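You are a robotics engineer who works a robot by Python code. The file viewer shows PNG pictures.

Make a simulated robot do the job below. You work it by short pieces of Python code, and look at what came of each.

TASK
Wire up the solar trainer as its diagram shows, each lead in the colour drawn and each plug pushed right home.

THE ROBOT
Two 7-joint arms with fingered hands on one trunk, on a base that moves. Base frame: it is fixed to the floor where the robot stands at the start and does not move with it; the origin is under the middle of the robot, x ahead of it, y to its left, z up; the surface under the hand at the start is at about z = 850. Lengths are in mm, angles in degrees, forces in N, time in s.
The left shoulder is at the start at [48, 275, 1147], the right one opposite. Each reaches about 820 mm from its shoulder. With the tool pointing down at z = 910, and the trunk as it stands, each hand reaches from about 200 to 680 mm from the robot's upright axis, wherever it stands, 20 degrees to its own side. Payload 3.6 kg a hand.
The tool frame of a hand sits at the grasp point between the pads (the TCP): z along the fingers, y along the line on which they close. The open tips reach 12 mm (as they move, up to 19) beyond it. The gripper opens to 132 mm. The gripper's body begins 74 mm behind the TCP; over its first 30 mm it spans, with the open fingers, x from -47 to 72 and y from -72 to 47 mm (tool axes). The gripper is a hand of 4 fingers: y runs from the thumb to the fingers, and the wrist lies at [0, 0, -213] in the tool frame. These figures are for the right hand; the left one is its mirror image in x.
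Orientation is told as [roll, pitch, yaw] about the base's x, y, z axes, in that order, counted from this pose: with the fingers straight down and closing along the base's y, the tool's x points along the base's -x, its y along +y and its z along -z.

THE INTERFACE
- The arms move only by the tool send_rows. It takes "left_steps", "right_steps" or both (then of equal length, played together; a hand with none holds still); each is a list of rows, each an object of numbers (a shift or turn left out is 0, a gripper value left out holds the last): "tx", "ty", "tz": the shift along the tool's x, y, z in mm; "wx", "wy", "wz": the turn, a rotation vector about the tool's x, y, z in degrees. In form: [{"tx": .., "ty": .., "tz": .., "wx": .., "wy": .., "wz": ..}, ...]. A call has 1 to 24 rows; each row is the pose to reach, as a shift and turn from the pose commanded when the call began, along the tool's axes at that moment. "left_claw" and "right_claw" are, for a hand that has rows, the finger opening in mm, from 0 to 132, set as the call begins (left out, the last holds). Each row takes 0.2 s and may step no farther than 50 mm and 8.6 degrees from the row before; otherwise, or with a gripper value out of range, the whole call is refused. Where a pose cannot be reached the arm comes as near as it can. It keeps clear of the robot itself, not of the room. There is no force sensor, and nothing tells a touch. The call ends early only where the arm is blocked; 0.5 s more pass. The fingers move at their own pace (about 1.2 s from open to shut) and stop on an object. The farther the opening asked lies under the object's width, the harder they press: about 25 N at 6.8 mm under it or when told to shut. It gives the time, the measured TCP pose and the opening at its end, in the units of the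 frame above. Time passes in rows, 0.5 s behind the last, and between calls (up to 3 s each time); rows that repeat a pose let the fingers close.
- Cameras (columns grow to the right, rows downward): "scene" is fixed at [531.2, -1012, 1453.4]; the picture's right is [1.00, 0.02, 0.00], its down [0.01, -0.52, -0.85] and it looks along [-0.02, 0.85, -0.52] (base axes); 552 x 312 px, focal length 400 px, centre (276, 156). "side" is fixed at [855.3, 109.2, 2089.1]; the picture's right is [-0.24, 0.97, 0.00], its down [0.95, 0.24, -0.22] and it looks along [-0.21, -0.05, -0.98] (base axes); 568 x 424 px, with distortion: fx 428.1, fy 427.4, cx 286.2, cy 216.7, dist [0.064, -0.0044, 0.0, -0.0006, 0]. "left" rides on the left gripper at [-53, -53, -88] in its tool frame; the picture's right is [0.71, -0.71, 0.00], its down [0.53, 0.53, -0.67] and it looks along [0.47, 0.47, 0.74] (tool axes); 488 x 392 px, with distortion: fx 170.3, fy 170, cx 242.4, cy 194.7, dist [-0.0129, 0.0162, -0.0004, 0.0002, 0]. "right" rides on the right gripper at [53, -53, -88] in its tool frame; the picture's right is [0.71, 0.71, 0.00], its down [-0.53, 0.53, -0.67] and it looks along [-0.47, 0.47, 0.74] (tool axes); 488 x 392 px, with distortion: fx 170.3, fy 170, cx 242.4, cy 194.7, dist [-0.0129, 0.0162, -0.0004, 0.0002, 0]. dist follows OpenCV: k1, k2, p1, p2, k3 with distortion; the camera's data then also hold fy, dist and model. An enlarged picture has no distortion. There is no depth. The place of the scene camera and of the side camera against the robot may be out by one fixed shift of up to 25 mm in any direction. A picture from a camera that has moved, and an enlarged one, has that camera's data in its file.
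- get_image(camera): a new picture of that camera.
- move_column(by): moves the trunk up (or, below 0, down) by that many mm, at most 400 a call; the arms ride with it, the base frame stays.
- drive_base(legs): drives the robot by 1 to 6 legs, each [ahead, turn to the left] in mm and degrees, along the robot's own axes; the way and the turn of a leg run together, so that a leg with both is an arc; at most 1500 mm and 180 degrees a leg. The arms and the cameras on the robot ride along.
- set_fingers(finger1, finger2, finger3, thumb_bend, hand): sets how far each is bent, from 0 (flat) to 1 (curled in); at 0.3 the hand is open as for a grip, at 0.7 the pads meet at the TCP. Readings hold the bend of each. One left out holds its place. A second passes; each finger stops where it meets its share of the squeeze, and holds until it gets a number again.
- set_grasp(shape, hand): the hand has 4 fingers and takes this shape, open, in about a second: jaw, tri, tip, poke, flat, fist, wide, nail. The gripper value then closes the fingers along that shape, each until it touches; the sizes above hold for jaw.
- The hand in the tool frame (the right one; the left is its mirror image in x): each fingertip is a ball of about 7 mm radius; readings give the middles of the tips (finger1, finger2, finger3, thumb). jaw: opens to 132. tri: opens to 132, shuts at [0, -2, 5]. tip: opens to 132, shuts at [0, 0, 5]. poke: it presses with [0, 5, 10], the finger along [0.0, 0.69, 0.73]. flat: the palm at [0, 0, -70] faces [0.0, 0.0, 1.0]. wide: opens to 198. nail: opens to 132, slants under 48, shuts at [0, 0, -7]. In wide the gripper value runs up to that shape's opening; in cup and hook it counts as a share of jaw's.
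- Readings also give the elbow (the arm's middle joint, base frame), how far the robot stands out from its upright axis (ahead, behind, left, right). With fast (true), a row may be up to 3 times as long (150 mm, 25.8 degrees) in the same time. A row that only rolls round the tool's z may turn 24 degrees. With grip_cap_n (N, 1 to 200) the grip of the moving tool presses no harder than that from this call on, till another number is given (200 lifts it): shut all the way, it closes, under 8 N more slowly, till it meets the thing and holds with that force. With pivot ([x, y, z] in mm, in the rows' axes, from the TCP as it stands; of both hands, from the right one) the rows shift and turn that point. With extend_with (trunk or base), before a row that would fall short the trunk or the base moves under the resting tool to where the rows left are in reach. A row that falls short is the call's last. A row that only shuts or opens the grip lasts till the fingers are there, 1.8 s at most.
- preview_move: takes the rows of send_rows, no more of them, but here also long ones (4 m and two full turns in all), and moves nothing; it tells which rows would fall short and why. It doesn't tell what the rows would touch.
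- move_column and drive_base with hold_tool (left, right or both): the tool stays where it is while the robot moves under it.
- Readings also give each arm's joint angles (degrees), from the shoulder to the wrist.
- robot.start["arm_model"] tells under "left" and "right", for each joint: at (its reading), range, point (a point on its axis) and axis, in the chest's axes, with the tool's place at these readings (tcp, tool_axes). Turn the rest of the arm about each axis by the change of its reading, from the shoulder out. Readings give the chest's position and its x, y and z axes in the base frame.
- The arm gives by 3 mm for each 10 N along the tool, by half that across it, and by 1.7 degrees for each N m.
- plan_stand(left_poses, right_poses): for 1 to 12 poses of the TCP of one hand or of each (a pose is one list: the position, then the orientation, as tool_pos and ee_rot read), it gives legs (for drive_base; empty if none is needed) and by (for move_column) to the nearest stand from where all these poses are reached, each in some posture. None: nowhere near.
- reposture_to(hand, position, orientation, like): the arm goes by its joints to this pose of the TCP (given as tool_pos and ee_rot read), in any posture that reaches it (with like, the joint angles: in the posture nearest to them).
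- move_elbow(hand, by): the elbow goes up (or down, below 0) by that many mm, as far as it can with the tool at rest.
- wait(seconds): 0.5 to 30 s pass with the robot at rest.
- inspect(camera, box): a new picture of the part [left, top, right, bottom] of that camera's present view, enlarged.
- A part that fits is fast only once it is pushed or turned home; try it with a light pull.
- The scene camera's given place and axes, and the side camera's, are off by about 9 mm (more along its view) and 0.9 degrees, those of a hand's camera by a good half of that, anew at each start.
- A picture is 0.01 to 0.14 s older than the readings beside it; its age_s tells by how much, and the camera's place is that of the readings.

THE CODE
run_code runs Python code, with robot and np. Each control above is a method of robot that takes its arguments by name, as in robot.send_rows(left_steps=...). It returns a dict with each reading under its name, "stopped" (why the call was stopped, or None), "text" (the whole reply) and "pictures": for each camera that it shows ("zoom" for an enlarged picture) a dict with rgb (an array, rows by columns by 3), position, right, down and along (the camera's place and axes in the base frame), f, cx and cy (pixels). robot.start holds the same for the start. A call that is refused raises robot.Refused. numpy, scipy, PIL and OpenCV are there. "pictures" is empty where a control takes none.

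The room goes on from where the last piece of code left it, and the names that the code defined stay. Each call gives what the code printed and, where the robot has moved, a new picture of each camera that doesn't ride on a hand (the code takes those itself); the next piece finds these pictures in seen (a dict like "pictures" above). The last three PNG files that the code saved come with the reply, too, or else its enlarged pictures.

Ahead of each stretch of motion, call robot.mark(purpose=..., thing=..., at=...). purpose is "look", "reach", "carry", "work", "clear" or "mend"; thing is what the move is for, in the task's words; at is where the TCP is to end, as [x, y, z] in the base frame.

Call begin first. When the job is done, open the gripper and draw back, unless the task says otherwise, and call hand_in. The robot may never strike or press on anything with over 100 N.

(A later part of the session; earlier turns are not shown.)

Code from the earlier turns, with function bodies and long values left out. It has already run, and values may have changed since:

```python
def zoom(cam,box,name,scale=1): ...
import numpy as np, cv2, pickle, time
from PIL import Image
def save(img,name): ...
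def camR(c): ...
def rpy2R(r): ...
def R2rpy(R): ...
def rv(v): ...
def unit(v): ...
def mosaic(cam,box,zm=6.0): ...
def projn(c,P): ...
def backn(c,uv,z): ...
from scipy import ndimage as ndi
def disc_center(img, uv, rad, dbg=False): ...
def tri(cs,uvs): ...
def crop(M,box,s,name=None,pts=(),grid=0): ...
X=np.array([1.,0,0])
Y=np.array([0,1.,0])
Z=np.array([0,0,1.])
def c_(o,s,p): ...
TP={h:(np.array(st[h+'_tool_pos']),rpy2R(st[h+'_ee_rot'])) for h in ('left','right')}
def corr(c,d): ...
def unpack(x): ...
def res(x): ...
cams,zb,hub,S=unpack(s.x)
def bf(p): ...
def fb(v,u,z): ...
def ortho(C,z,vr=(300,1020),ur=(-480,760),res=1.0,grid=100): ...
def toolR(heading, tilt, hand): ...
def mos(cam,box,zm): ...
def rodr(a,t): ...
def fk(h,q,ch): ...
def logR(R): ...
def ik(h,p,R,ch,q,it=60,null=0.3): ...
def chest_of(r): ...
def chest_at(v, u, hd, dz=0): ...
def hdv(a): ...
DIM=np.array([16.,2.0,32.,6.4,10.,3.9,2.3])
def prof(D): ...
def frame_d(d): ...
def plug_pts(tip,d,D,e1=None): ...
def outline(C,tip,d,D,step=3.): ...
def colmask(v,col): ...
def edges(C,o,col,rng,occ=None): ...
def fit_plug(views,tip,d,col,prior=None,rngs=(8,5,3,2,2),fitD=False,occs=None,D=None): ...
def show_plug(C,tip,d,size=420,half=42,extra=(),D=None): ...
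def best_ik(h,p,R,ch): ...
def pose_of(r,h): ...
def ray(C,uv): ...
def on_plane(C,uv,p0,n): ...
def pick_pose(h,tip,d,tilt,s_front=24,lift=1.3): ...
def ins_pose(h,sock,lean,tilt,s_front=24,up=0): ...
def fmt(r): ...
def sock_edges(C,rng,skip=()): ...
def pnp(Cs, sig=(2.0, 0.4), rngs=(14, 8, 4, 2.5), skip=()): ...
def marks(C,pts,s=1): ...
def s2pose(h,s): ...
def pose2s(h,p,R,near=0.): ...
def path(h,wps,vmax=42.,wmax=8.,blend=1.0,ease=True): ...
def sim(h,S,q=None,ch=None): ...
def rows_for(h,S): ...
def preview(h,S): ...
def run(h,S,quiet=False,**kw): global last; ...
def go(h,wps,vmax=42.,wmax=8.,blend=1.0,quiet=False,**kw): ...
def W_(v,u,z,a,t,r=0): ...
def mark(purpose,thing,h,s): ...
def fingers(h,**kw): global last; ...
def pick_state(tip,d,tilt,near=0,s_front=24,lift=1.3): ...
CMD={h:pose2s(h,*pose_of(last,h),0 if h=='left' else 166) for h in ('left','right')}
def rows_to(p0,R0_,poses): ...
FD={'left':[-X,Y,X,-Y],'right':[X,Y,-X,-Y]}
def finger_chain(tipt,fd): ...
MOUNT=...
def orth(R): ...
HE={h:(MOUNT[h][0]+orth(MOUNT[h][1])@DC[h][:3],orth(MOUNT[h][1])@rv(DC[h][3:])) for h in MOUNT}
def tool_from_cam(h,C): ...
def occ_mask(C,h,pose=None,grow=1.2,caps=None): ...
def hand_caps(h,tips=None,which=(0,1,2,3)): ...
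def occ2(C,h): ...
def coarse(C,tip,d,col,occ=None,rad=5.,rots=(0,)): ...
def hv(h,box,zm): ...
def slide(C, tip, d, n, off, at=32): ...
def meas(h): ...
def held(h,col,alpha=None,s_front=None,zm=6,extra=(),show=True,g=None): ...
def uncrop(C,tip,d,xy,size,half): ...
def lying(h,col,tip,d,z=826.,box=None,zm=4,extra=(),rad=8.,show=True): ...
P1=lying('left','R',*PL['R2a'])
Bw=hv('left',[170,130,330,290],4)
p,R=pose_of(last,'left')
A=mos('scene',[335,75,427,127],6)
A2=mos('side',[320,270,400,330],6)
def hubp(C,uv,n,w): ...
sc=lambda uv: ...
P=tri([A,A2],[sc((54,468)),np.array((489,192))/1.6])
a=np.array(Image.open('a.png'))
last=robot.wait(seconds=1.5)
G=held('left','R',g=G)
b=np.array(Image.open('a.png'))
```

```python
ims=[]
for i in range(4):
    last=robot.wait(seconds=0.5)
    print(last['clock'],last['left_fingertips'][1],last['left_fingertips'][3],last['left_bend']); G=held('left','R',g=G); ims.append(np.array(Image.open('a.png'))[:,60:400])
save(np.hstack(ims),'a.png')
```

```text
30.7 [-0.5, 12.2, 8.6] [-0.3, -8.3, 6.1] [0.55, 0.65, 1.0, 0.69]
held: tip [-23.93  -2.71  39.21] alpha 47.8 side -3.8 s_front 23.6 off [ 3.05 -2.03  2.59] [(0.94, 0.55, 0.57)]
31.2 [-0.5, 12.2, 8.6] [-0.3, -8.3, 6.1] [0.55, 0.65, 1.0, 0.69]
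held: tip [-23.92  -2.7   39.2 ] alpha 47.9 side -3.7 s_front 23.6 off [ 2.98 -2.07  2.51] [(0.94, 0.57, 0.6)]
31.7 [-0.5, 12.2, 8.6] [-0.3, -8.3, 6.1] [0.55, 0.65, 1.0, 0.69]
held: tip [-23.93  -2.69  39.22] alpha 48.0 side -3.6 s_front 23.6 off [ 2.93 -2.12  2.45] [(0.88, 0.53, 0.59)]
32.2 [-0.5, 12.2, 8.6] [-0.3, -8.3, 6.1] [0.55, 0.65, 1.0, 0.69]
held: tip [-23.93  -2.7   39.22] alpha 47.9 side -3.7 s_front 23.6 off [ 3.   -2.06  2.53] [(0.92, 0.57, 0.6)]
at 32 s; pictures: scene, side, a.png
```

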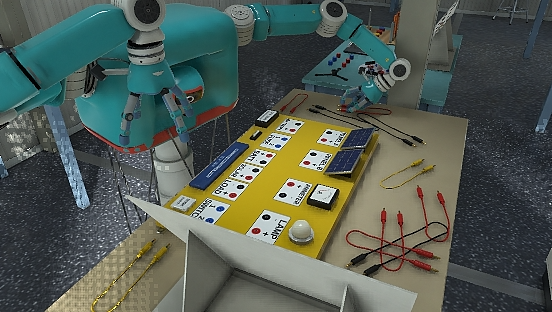

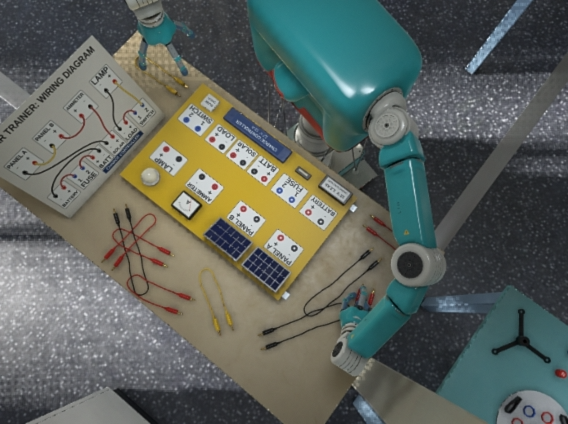

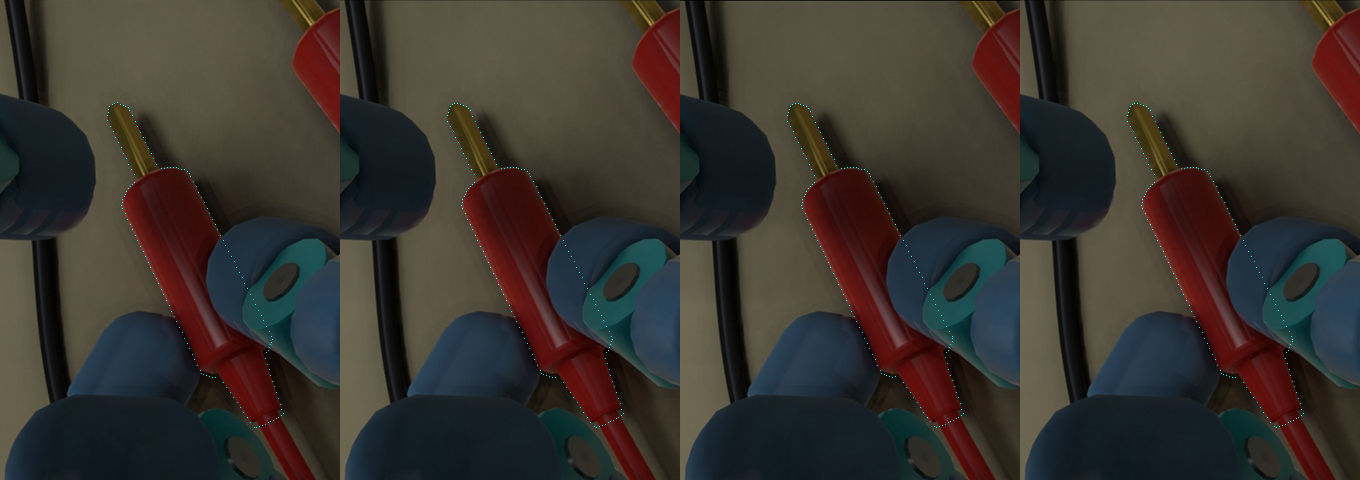

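```python
fingers('left',finger2=.673,thumb_bend=.673)
G=held('left','R',g=G); a=np.array(Image.open('a.png'))
go('left',[CMD['left']+[0,0,8,0,0,0]],vmax=8)
print(last['left_fingertips']); G=held('left','R',g=G); b=np.array(Image.open('a.png'))
save(np.hstack([a,b]),'a.png')
```

```text
t 33.2 bend [0.55, 0.65, 1.0, 0.67] tips [[-31.6, -0.6, 4.4], [0.0, 13.1, 6.1], [-16.8, -0.5, -38.9], [-0.4, -12.1, 5.5]] open 18.5
held: tip [-24.32  -2.51  38.33] alpha 46.1 side -2.6 s_front 24.3 off [ 3.75 -1.2   3.53] [(0.72, 0.58, 0.59)]
t 34.3 at [586.   606.38 842.53] [197.52  45.3   -0.21] err [-0.84  0.36  0.23] [ 0.13  0.3  -0.21] q [66.5, 78.9, -99.6, 60.5, -50.3, 101.4, 106.8]
[[-31.6, -0.6, 4.4], [0.2, 12.2, 4.6], [-16.8, -0.5, -38.9], [-0.4, -12.1, 5.5]]
held: tip [-18.19  -2.42  44.5 ] alpha 46.3 side -2.5 s_front 25.1 off [10.26 -0.69  9.75] [(0.6, 0.53, 0.58)]
at 34 s; pictures: scene, side, a.png
```

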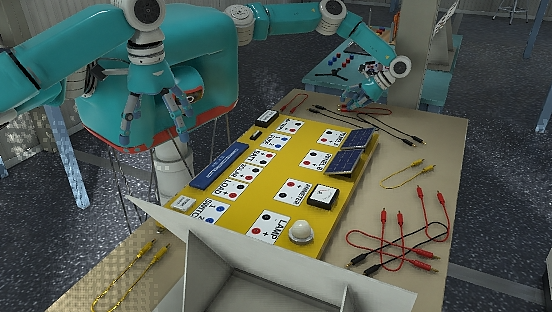

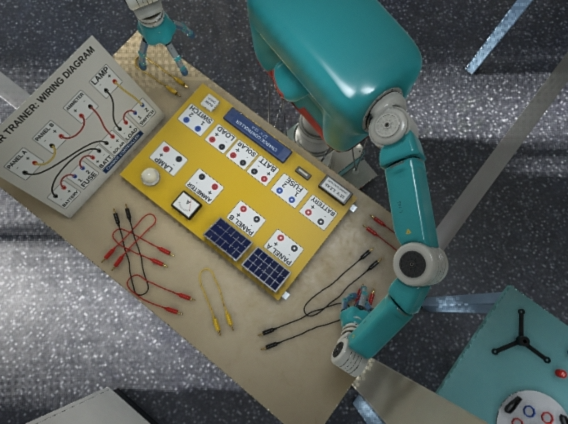

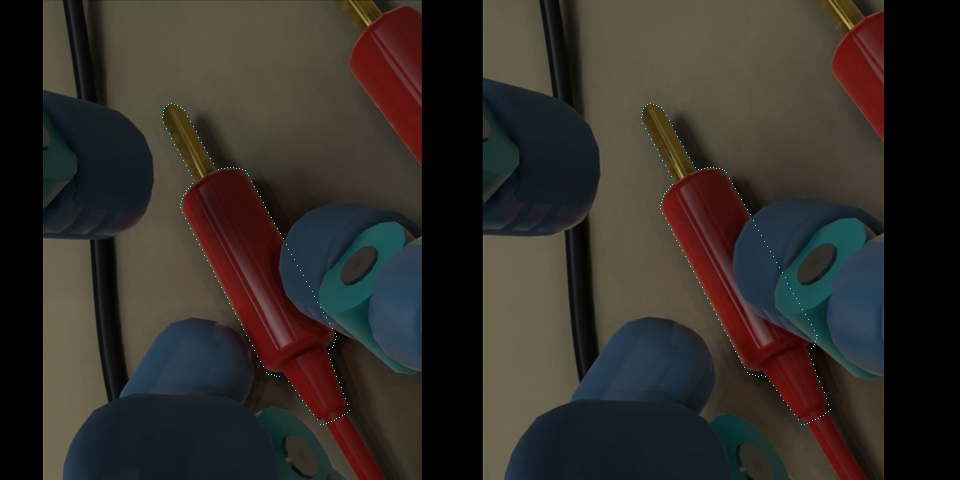

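```python
fingers('left',finger2=.645,thumb_bend=.645)
P1=lying('left','R',*P1,show=False)
g=pick_state(*P1,45,near=200,s_front=21)
tgt=g.copy(); tgt[:2]+=(CMD['left']-meas('left'))[:2]; tgt[2]=828.0
go('left',[tgt],vmax=12)
def held(h,col,alpha=None,s_front=None,zm=6,extra=(),show=True,g=None,wy=.7,rad=5.):
    box=[196,112,277,224] if h=='left' else [208,112,289,224]
    B=hv(h,box,zm); p,R=pose_of(last,h); tips=np.array(last[h+'_fingertips']); c=(tips[1]+tips[3])/2; m=occ2(B,h)
    if g is None:
        a=np.radians(alpha); dt=FD[h][0]*np.cos(a)+Z*np.sin(a); g=(c+dt*(16+s_front),dt)
    t0,d0=coarse(B,p+R@g[0],R@g[1],col,m,rots=(-8,-4,0,4,8),rad=rad)
    cw=p+R@c
    def pr(t,d):
        e=(cw-t)-d*((cw-t)@d); return np.r_[(R[:,1]@e)/wy,e/20.,(d@R[:,1])/.15]
    t1,d1,q=fit_plug([B]+list(extra),t0,d0,col,prior=pr,occs=[m]+[None]*len(extra),rngs=(6,4,3,3,2,2,2))
    tt,dt=R.T@(t1-p),R.T@d1; e=(tt-c)-dt*((tt-c)@dt)
    print('t',last['clock'],'held: tip',tt,'alpha %.1f side %.1f s_front %.1f'%(np.degrees(np.arctan2(dt[2],dt@FD[h][0])),np.degrees(np.arcsin(dt[1])),(tt-c)@dt-16),'off',e,q,'z of axis %.1f'%(t1-d1*37)[2],tips[1],tips[3])
    if show: save(np.hstack([show_plug(C,t1,d1,size=480,half=38) for C in [B]+list(extra)]),'a.png')
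    return tt,dt
DIM[3]=5.98
G=held('left','R',45,21,wy=5); ims=[np.array(Image.open('a.png'))[:,80:400]]
fingers('left',finger2=.677,thumb_bend=.677); print(bf(meas('left')[:3]))
G=held('left','R',g=G); ims.append(np.array(Image.open('a.png'))[:,80:400])
save(np.hstack(ims),'a.png')
```

```text
t 35.1 bend [0.55, 0.64, 1.0, 0.64] tips [[-31.6, -0.6, 4.4], [0.1, 16.9, 5.1], [-16.8, -0.5, -38.9], [0.5, -16.7, 5.1]] open 20.8
lying: moved [-3.51  1.01 -0.01] heading -165.5 (was -162.6) [(0.95, 0.71, 0.44)]
t 36.0 at [581.87 604.42 828.43] [194.52  45.3   -0.21] err [-0.62  0.05  0.43] [-0.02  0.3  -0.21] q [65.6, 77.7, -99.9, 61.3, -51.9, 100.0, 105.2]
t 36.0 held: tip [-24.61  -1.34  30.94] alpha 46.8 side 0.4 s_front 19.9 off [-0.37 -1.72 -0.33] [(0.62, 0.84, 0.31)] z of axis 829.0 [ 0.1 16.9  5.1] [  0.5 -16.7   5.1]
t 37.2 bend [0.55, 0.67, 1.0, 0.66] tips [[-31.6, -0.6, 4.4], [-0.1, 11.6, 4.8], [-16.8, -0.5, -38.9], [0.4, -11.8, 5.1]] open 18.7
[582.   604.14 828.43]
t 37.2 held: tip [-23.65  -3.48  32.64] alpha 45.1 side -1.6 s_front 20.5 off [ 1.94 -2.39  1.84] [(0.88, 0.52, 0.62)] z of axis 826.0 [-0.1 11.6  4.8] [  0.4 -11.8   5.1]
at 38 s; pictures: scene, side, a.png
```

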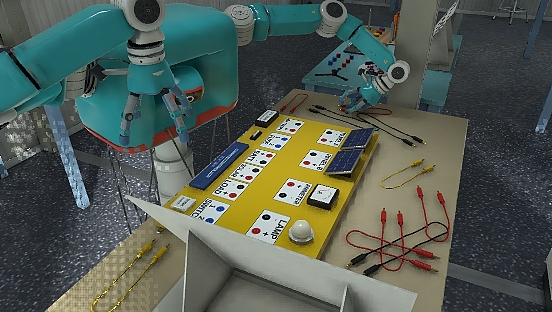

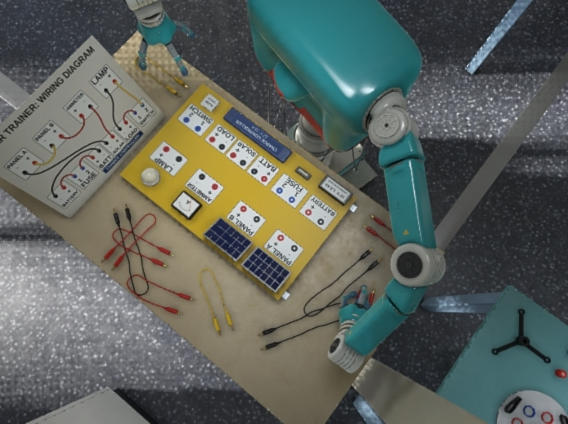

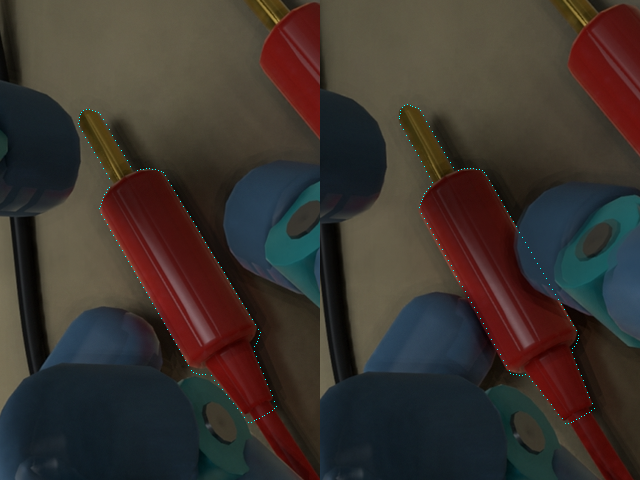

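```python
src10=r'''
def edges(C,o,col,rng,occ=None):
    img=C.get('_f')
    if img is None: img=C['_f']=cv2.GaussianBlur(C['rgb'].astype(np.float32),(0,0),0.7)
    ts=np.arange(-rng-4,rng+4.01,.25)
    Xs=o[:,4:5]-.5+o[:,6:7]*ts; Ys=o[:,5:6]-.5+o[:,7:8]*ts
    Vv=np.stack([ndi.map_coordinates(img[...,c],[Ys,Xs],order=1,mode='nearest') for c in range(3)],-1)
    ispin=(o[:,0]==0)[:,None]; r,g,b=Vv[...,0],Vv[...,1],Vv[...,2]
    G=np.zeros(Xs.shape); G[:,3:-3]=np.linalg.norm(Vv[:,6:]-Vv[:,:-6],axis=-1)
    if col in 'RY':
        F=(r-1.15*g) if col=='R' else ((r+g)/2-1.3*b); Gc=np.zeros(Xs.shape); Gc[:,3:-3]=np.maximum(F[:,:-6]-F[:,6:],0)
        G=np.where(ispin,G,Gc*1.5+.25*G)
    else:
        Gc=np.zeros(Xs.shape); Gc[:,3:-3]=np.maximum(g[:,6:]-g[:,:-6],0); G=np.where(ispin,G,Gc*2.2)
    ins=np.roll(Vv,9,1); outs=np.roll(Vv,-9,1)
    ok=np.where(ispin,colmask(ins,'pin'),colmask(ins,col))
    same=np.where(ispin,colmask(outs,'pin'),colmask(outs,col))
    Sc=G*np.where(ok,1,.15)*np.where(same,.5,1)*np.exp(-.5*(ts/rng)**2); Sc[:,:16]=0; Sc[:,-16:]=0
    pk=np.zeros_like(ok); pk[:,1:-1]=(G[:,1:-1]>=G[:,2:])&(G[:,1:-1]>=G[:,:-2]); Sc=Sc*pk
    k=np.clip(Sc.argmax(1),1,len(ts)-2); ii=np.arange(len(o))
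    a,b,c=G[ii,k-1],G[ii,k],G[ii,k+1]; off=np.clip(.5*(a-c)/np.minimum(a-2*b+c,-1e-6),-1,1)*.25
    w=np.clip((Sc[ii,k]-2)/8,0,1)
    hh,ww=img.shape[:2]; w=w*((o[:,4]>5)&(o[:,4]<ww-5)&(o[:,5]>5)&(o[:,5]<hh-5))
    if occ is not None: w=w*(occ[np.clip(o[:,5].astype(int),0,hh-1),np.clip(o[:,4].astype(int),0,ww-1)]==0)
    return o[:,4:6]+o[:,6:8]*(ts[k]+off)[:,None],w
'''
exec(src10); open('lib9.py','w').write(src10)
G=held('left','R',g=G,wy=5); ims=[np.array(Image.open('a.png'))[:,80:400]]
run('left',[CMD['left']+[0,0,z,0,0,0] for z in (6,15)])
G=held('left','R',g=G,wy=5); ims.append(np.array(Image.open('a.png'))[:,80:400])
for i in range(2):
    last=robot.wait(seconds=1.0)
    G=held('left','R',g=G,wy=5); ims.append(np.array(Image.open('a.png'))[:,80:400])
save(np.hstack(ims),'a.png')
```

```text
t 37.2 held: tip [-24.1   -3.8   31.23] alpha 46.3 side -0.8 s_front 19.8 off [ 0.48 -3.19  0.39] [(0.66, 0.65, 0.3)] z of axis 828.1 [-0.1 11.6  4.8] [  0.4 -11.8   5.1]
t 38.6 at [582.43 605.87 842.33] [194.59  45.3   -0.14] err [-0.06  1.5  -0.67] [ 0.05  0.3  -0.14] q [67.0, 79.4, -99.6, 63.1, -52.1, 101.1, 106.2]
t 38.6 held: tip [-14.52   2.45  41.57] alpha 46.1 side 2.2 s_front 20.8 off [10.62  1.52 10.15] [(0.64, 0.64, 0.6)] z of axis 827.8 [ 0.8 11.   5. ] [ -0.1 -12.    4.9]
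t 39.6 held: tip [-14.03   2.83  41.34] alpha 46.1 side 2.2 s_front 20.3 off [10.75  2.18 10.22] [(0.65, 0.63, 0.6)] z of axis 827.3 [ 0.8 11.   5. ] [ -0.1 -12.5   5. ]
t 40.6 held: tip [-14.04   2.81  41.32] alpha 46.1 side 2.2 s_front 20.3 off [10.74  2.17 10.24] [(0.67, 0.63, 0.6)] z of axis 827.3 [ 0.8 11.   5. ] [ -0.1 -12.5   5. ]
at 41 s; pictures: scene, side, a.png
```

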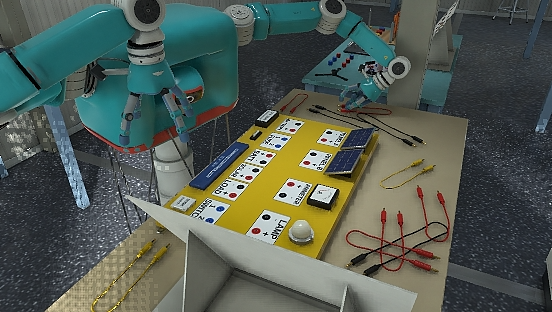

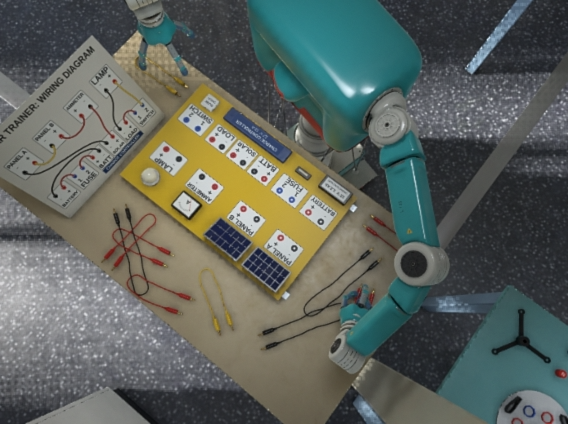

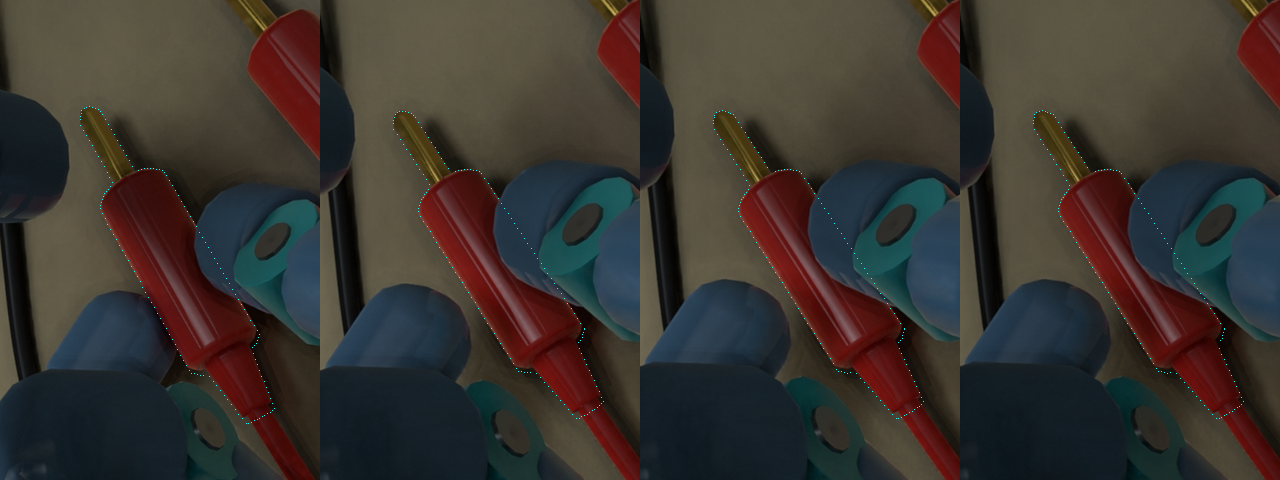

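```python
P1=lying('left','R',*P1,show=False,rad=9)
g=pick_state(*P1,0,near=200,s_front=20)
tgt=g.copy(); tgt[2]=872
go('left',[tgt],vmax=25)
last=robot.set_grasp(shape='nail',hand='left'); print(last['clock'],last['left_bend'],last['left_fingertips'],last['left_opening'])
tgt[2]=856
go('left',[tgt],vmax=6,left_claw=22); print(last['left_bend'],last['left_fingertips'],last['left_opening'])
A=mos('scene',[335,65,427,117],6); save(marks(A,[pose_of(last,'left')[0]+pose_of(last,'left')[1]@np.array(t) for t in last['left_fingertips']],2),'b.png')
Bw=hv('left',[170,130,330,290],4); save(marks(Bw,[pose_of(last,'left')[0]+pose_of(last,'left')[1]@np.array(t) for t in last['left_fingertips']],1.5),'a.png')
```

```text
lying: moved [ 2.25 -1.94 -0.01] heading -163.5 (was -165.5) [(1.0, 0.66, 0.62)]
t 42.3 at [582.88 604.04 871.9 ] [196.44  -0.1   -0.1 ] err [ 0.5   0.31 -0.1 ] [-0.06 -0.1  -0.1 ] q [71.6, 111.5, -94.8, 114.1, -81.2, 61.1, 134.7]
43.2 [0.09, 0.31, 0.16, 0.31] [[-92.7, -0.6, -6.9], [-0.3, 70.8, 5.3], [86.5, -0.4, -2.4], [0.1, -72.2, 5.7]] 131.7
t 44.5 at [582.8 603.9 855.6] [196.33   0.2   -0.1 ] err [ 0.42  0.17 -0.4 ] [-0.16  0.2  -0.1 ] q [69.8, 110.0, -95.8, 113.5, -82.3, 58.5, 135.2]
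[0.05, 0.57, 0.06, 0.47] [[-96.1, 0.1, -9.1], [-0.8, 31.6, -3.5], [96.4, -0.1, -10.2], [-0.4, -44.1, 5.0]] 64.3
at 45 s; pictures: scene, side, b.png, a.png
```

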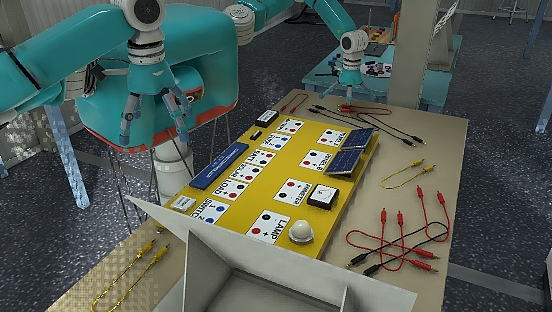

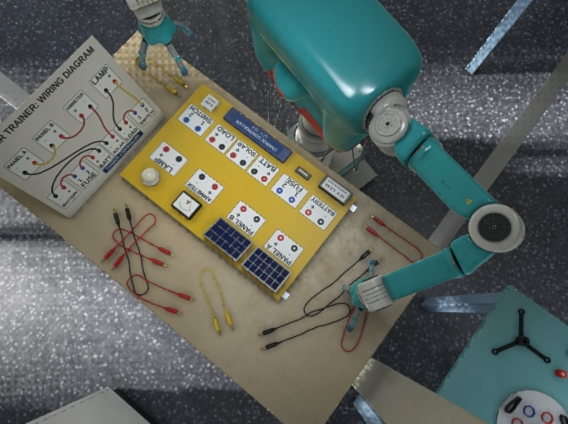

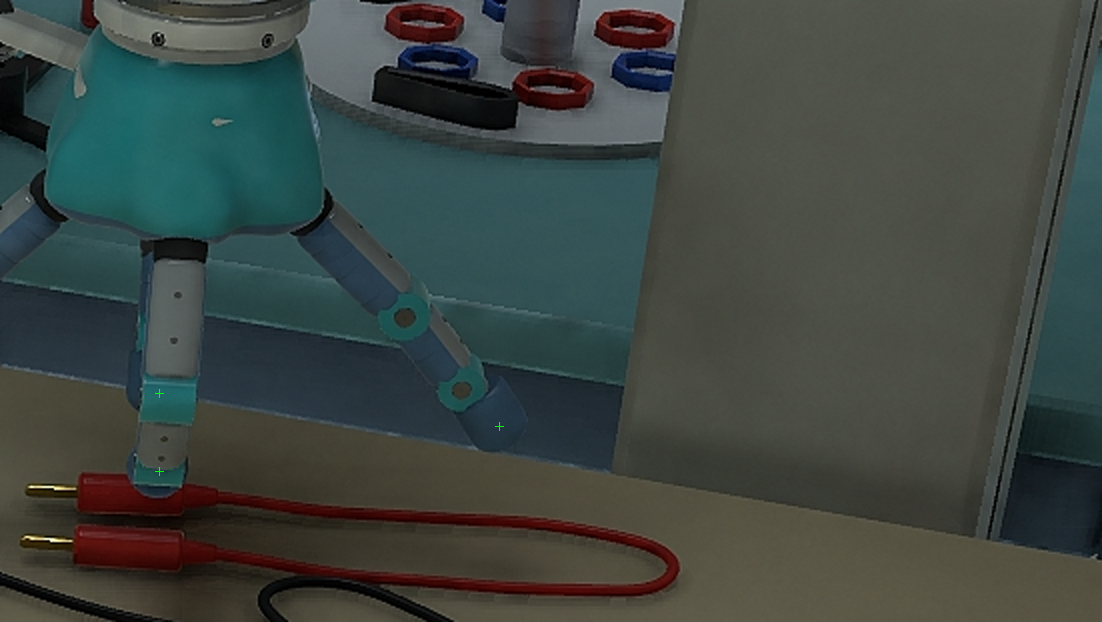

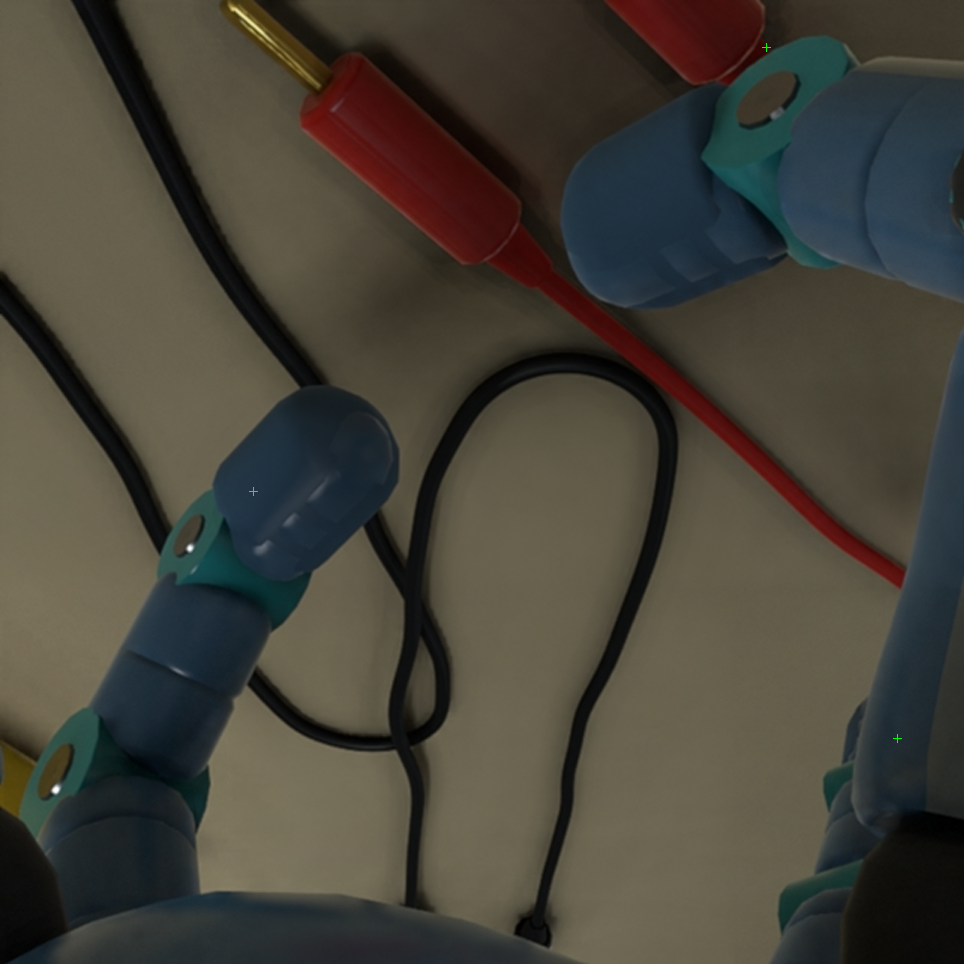

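```python
last=robot.wait(seconds=0.5); print(last['left_bend'],last['left_fingertips'],last['left_opening'])
p,R=pose_of(last,'left')
Bw=hv('left',[180,130,330,270],6); save(marks(Bw,[p+R@np.array(t) for t in last['left_fingertips']],1.2),'a.png')
for nm,uv,n,w in [('th DIP',(768,100),0,7.1),('f2 DIP',(189,536),0,7.1),('f2 PIP',(56,772),0,7.7)]:
    pass
A2=mos('side',[325,265,405,325],6); save(cv2.resize(A2['rgb'],None,fx=1.6,fy=1.6,interpolation=cv2.INTER_CUBIC),'c.png')
B3=hv('right',[230,180,300,250],6); save(cv2.resize(B3['rgb'],None,fx=2,fy=2,interpolation=cv2.INTER_CUBIC),'b.png')
```

```text
[0.06, 0.7, 0.04, 0.55] [[-94.4, 0.3, -8.3], [0.0, 16.5, -7.6], [96.8, 0.2, -9.7], [0.6, -20.1, -7.3]] 24.0
at 46 s; pictures: scene, side, a.png, c.png, b.png
```

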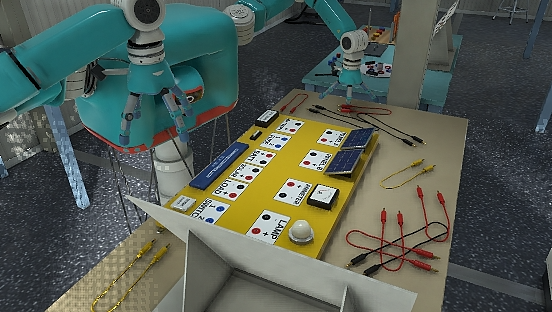

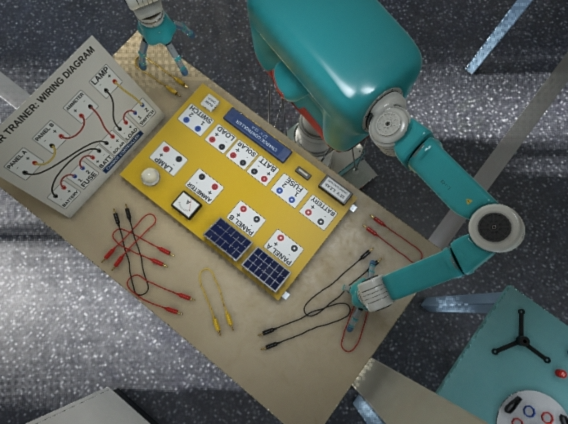

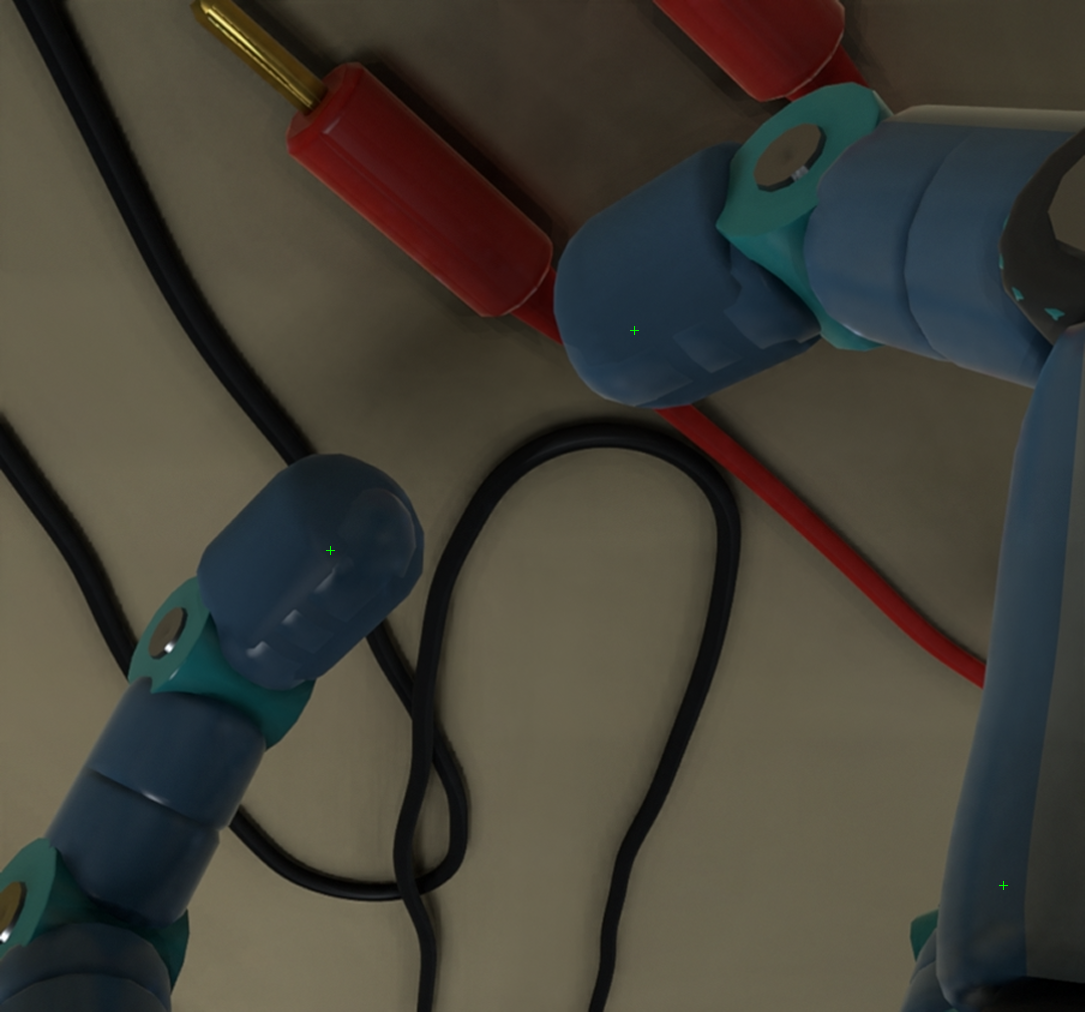

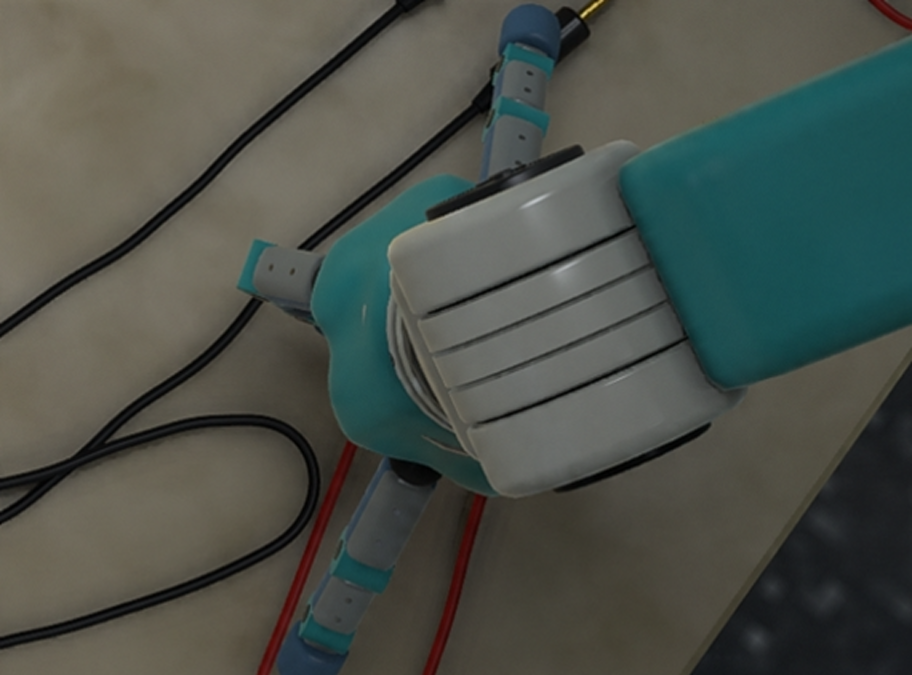

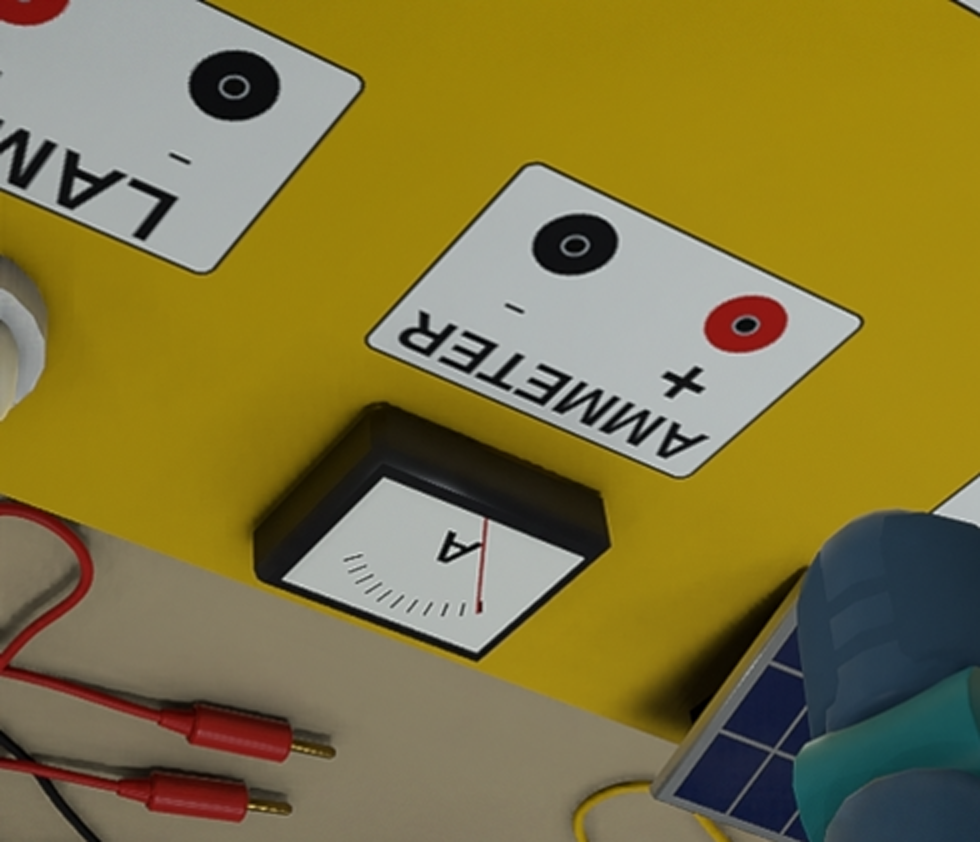

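```python
fingers('left',finger1=.512,finger2=.648,finger3=1.0,thumb_bend=.648)
last=robot.wait(seconds=1.0); print(last['clock'],last['left_bend'],last['left_fingertips'])
P1=lying('left','R',*P1,show=False)
print(bf(meas('left')[:3]),bf(CMD['left'][:3]))
p,R=pose_of(last,'left')
Bw=hv('left',[130,90,350,310],4); save(marks(Bw,[p+R@np.array(t) for t in last['left_fingertips']],1.2),'a.png')
A=mos('scene',[335,65,427,117],6); A2=mos('side',[325,265,405,325],6)
t1,d1,q=fit_plug([A,A2],*P1,'R',prior=lambda t,d:[(t[2]-d[2]*32-826)/.5,d[2]/.02,*((t-P1[0])/3)]); print(bf(t1),bf(P1[0]),q)
save(marks(A,[p+R@np.array(t) for t in last['left_fingertips']]+[P1[0]],2),'b.png')
```

```text
t 47.0 bend [0.27, 0.74, 0.24, 0.65] tips [[-74.8, 0.0, 4.3], [-0.4, 9.4, -6.3], [79.0, -0.5, 3.2], [0.0, -9.9, -2.2]] open 60.9
48.0 [0.29, 0.73, 0.36, 0.65] [[-70.3, 0.6, 7.4], [0.2, 8.0, -3.9], [62.1, 0.1, 9.9], [0.0, -9.9, -2.2]]
lying: moved [ 1.01 -1.06  0.15] heading -164.0 (was -163.5) [(0.97, 0.78, 0.0)]
[582.98 603.75 855.8 ] [582.38 603.73 856.  ]
[546.43 590.76 825.87] [548.87 592.44 826.02] [(0.95, 1.0, 0.88), (0.0, 0.04, 0.0)]
at 48 s; pictures: scene, side, a.png, b.png
```

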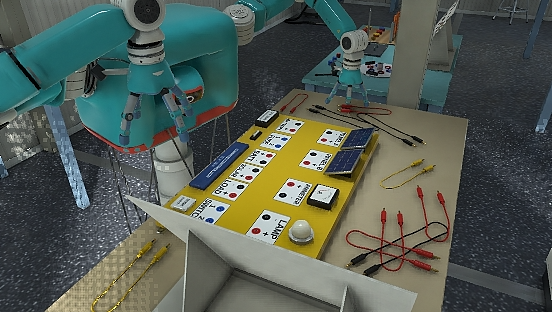

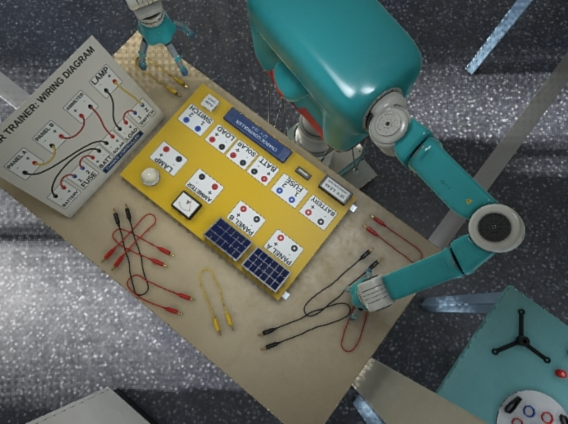

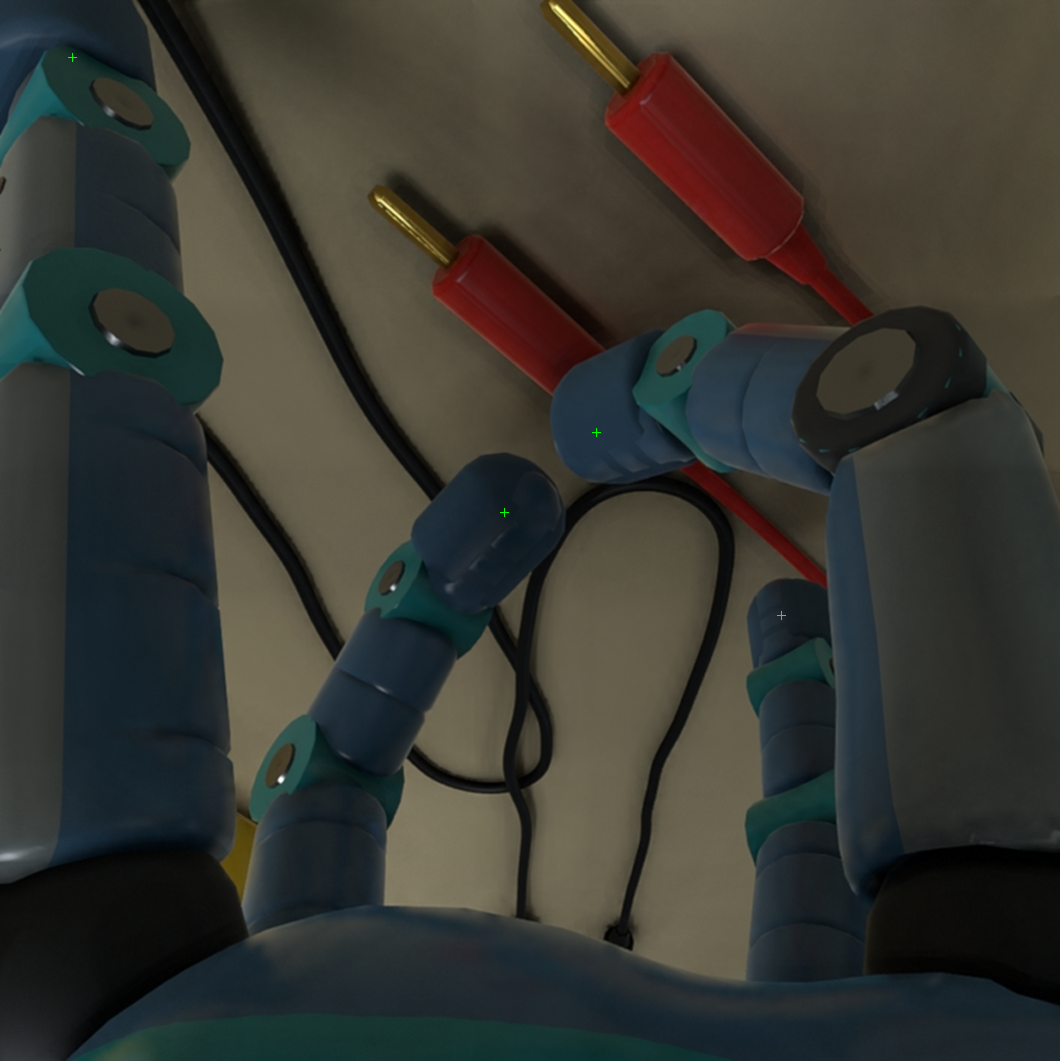

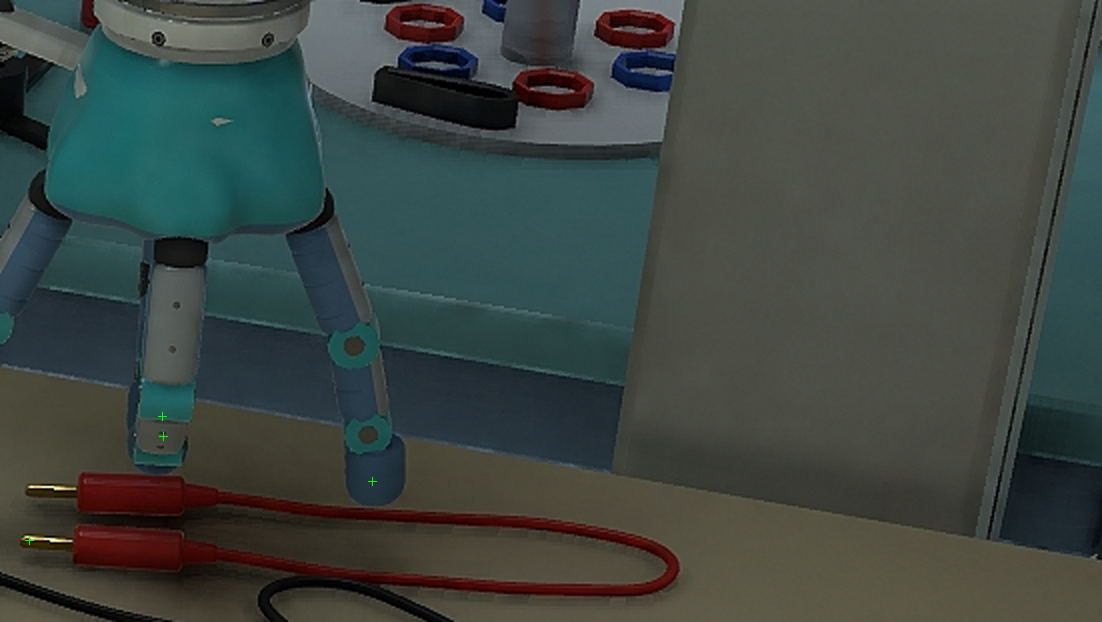

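```python
fingers('left',finger1=.512,finger2=.60,finger3=1.0,thumb_bend=.58)
for i in range(6):
    if last['left_bend'][2]>.985: break
    last=robot.wait(seconds=0.5); print(last['clock'],last['left_bend'],last['left_fingertips'])
```

```text
t 49.3 bend [0.29, 0.63, 0.46, 0.57] tips [[-71.6, -0.5, 7.4], [-0.6, 20.3, 2.8], [43.7, 0.7, 11.7], [0.3, -24.1, 3.1]] open 61.0
49.8 [0.29, 0.62, 0.51, 0.57] [[-71.6, -0.5, 7.4], [0.2, 20.3, 4.1], [34.9, 0.3, 11.7], [0.6, -28.3, 4.2]]
50.3 [0.29, 0.6, 0.56, 0.57] [[-71.6, -0.5, 7.4], [0.0, 23.4, 5.6], [26.2, -0.4, 10.2], [0.6, -28.3, 4.2]]
50.8 [0.29, 0.6, 0.62, 0.57] [[-71.6, -0.5, 7.4], [0.0, 23.4, 5.6], [16.5, 0.3, 8.2], [0.6, -28.3, 4.2]]
51.3 [0.29, 0.6, 0.69, 0.57] [[-71.6, -0.5, 7.4], [0.0, 23.4, 5.6], [8.5, -0.2, 5.5], [0.6, -28.3, 4.2]]
51.8 [0.29, 0.6, 0.74, 0.57] [[-71.6, -0.5, 7.4], [0.0, 23.4, 5.6], [0.4, -0.3, -0.3], [0.6, -28.3, 4.2]]
52.3 [0.29, 0.6, 0.79, 0.57] [[-71.6, -0.5, 7.4], [0.0, 23.4, 5.6], [-6.6, 0.5, -5.3], [0.6, -28.3, 4.2]]
at 52 s; pictures: scene, side
```

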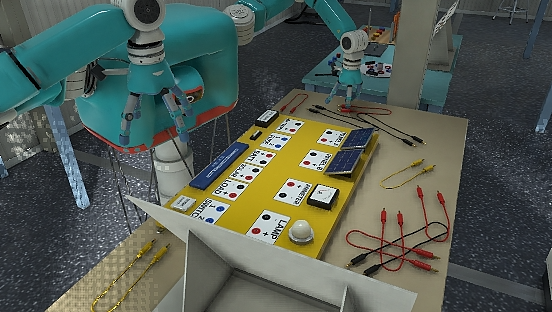

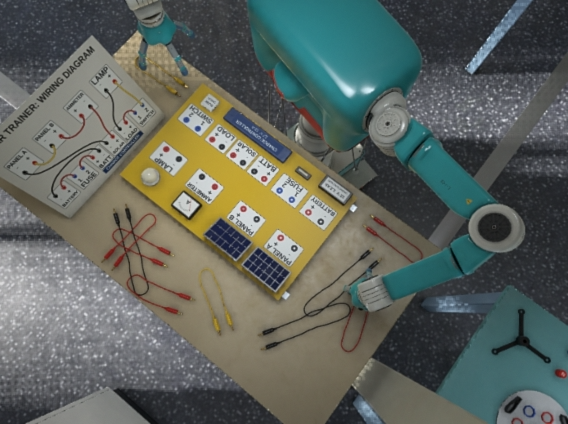

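```python
tgt=CMD['left'].copy(); tgt[4]=5
run('left',[tgt],grip_cap_n=200); print(last['left_bend'],last['left_fingertips'])
fingers('left',finger1=.512,finger2=.648,finger3=1.0,thumb_bend=.648)
last=robot.wait(seconds=0.5); print(last['clock'],last['left_bend'],last['left_fingertips'])
```

```text
t 53.0 at [582.31 603.1  855.22] [196.33   5.2   -0.1 ] err [-0.06 -0.63 -0.78] [-0.17  0.2  -0.1 ] q [70.1, 107.4, -95.4, 108.9, -76.9, 63.1, 131.2]
[0.29, 0.6, 0.88, 0.57] [[-71.6, -0.5, 7.4], [0.0, 23.4, 5.6], [-17.2, -0.4, -18.5], [0.6, -28.3, 4.2]]
t 54.3 bend [0.36, 0.64, 1.0, 0.64] tips [[-61.2, 0.1, 8.9], [0.0, 16.5, 4.5], [-17.1, 1.0, -38.4], [0.1, -17.3, 5.6]] open 49.4
54.9 [0.4, 0.64, 1.0, 0.64] [[-55.1, -0.6, 8.6], [0.0, 16.5, 4.5], [-17.1, 1.0, -38.4], [0.1, -17.3, 5.6]]
at 55 s; pictures: scene, side
```

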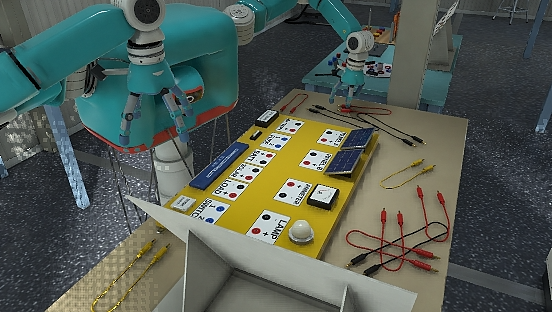

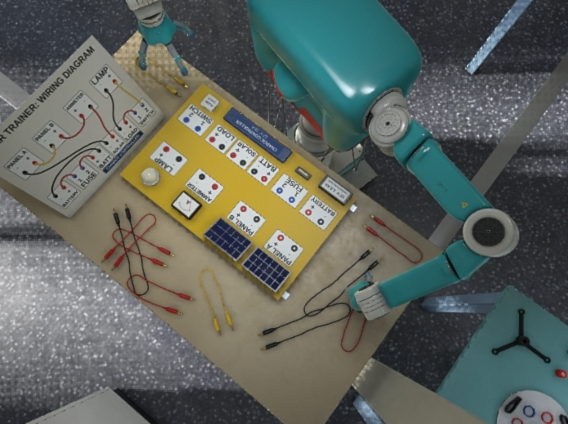

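```python
for i in range(5):
    prev=last['left_fingertips'][0]
    last=robot.wait(seconds=0.5); print(last['clock'],last['left_bend'],last['left_fingertips'])
    if last['left_fingertips'][0]==prev or last['left_bend'][0]>=.505: break
```

```text
55.4 [0.45, 0.64, 1.0, 0.64] [[-46.2, -0.2, 8.2], [0.0, 16.5, 4.5], [-17.1, 1.0, -38.4], [0.1, -17.3, 5.6]]
55.9 [0.5, 0.64, 1.0, 0.64] [[-39.1, 0.4, 5.9], [0.0, 16.5, 4.5], [-17.1, 1.0, -38.4], [0.1, -17.3, 5.6]]
56.4 [0.51, 0.64, 1.0, 0.64] [[-38.0, 0.4, 5.2], [0.0, 16.5, 4.5], [-17.1, 1.0, -38.4], [0.1, -17.3, 5.6]]
at 56 s; pictures: scene, side
```

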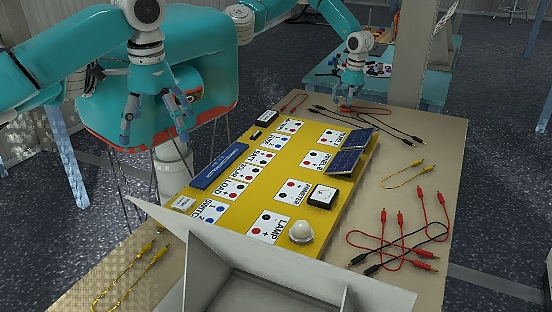

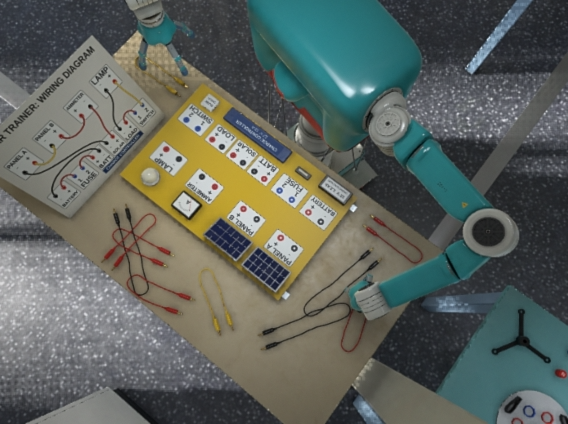

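```python
for h in ('left','right'):
    p0,R0_=TP[h]; HE[h]=(R0_.T@(cams[h]['position']-p0),R0_.T@camR(cams[h])); print(h,HE[h][0])
def hv(h,box,zm):
    m=mosaic(h,box,zm); p,R=pose_of(last,h); m['given']=m['position']-R@MOUNT[h][0]-p; Rc=R@HE[h][1]
    m['position']=p+R@HE[h][0]; m['right'],m['down'],m['along']=Rc.T; return m
P1=lying('left','R',*P1,show=False); print(bf(P1[0]))
p,R=pose_of(last,'left'); tips=np.array(last['left_fingertips']); hubs=[]
for i,sd in ((0,-Y),(1,-X),(2,-Y),(3,-X)):
    ch_=finger_chain(tips[i],FD['left'][i]); hubs+=[p+R@(ch_[1]+sd*7.7),p+R@(ch_[2]+sd*7.1),p+R@tips[i]]
Bw=hv('left',[130,100,350,320],4); print(bf(Bw['given'])); save(marks(Bw,hubs+[P1[0]],1.2),'a.png')
```

```text
left [-51.65 -50.72 -88.64]
right [ 52.41 -50.19 -86.12]
lying: moved [-1.53 -0.25 -0.01] heading -163.9 (was -164.0) [(0.98, 0.86, 0.42)]
[547.34 592.19 826.01]
[-0.38  1.16 -0.03]
at 56 s; pictures: a.png
```

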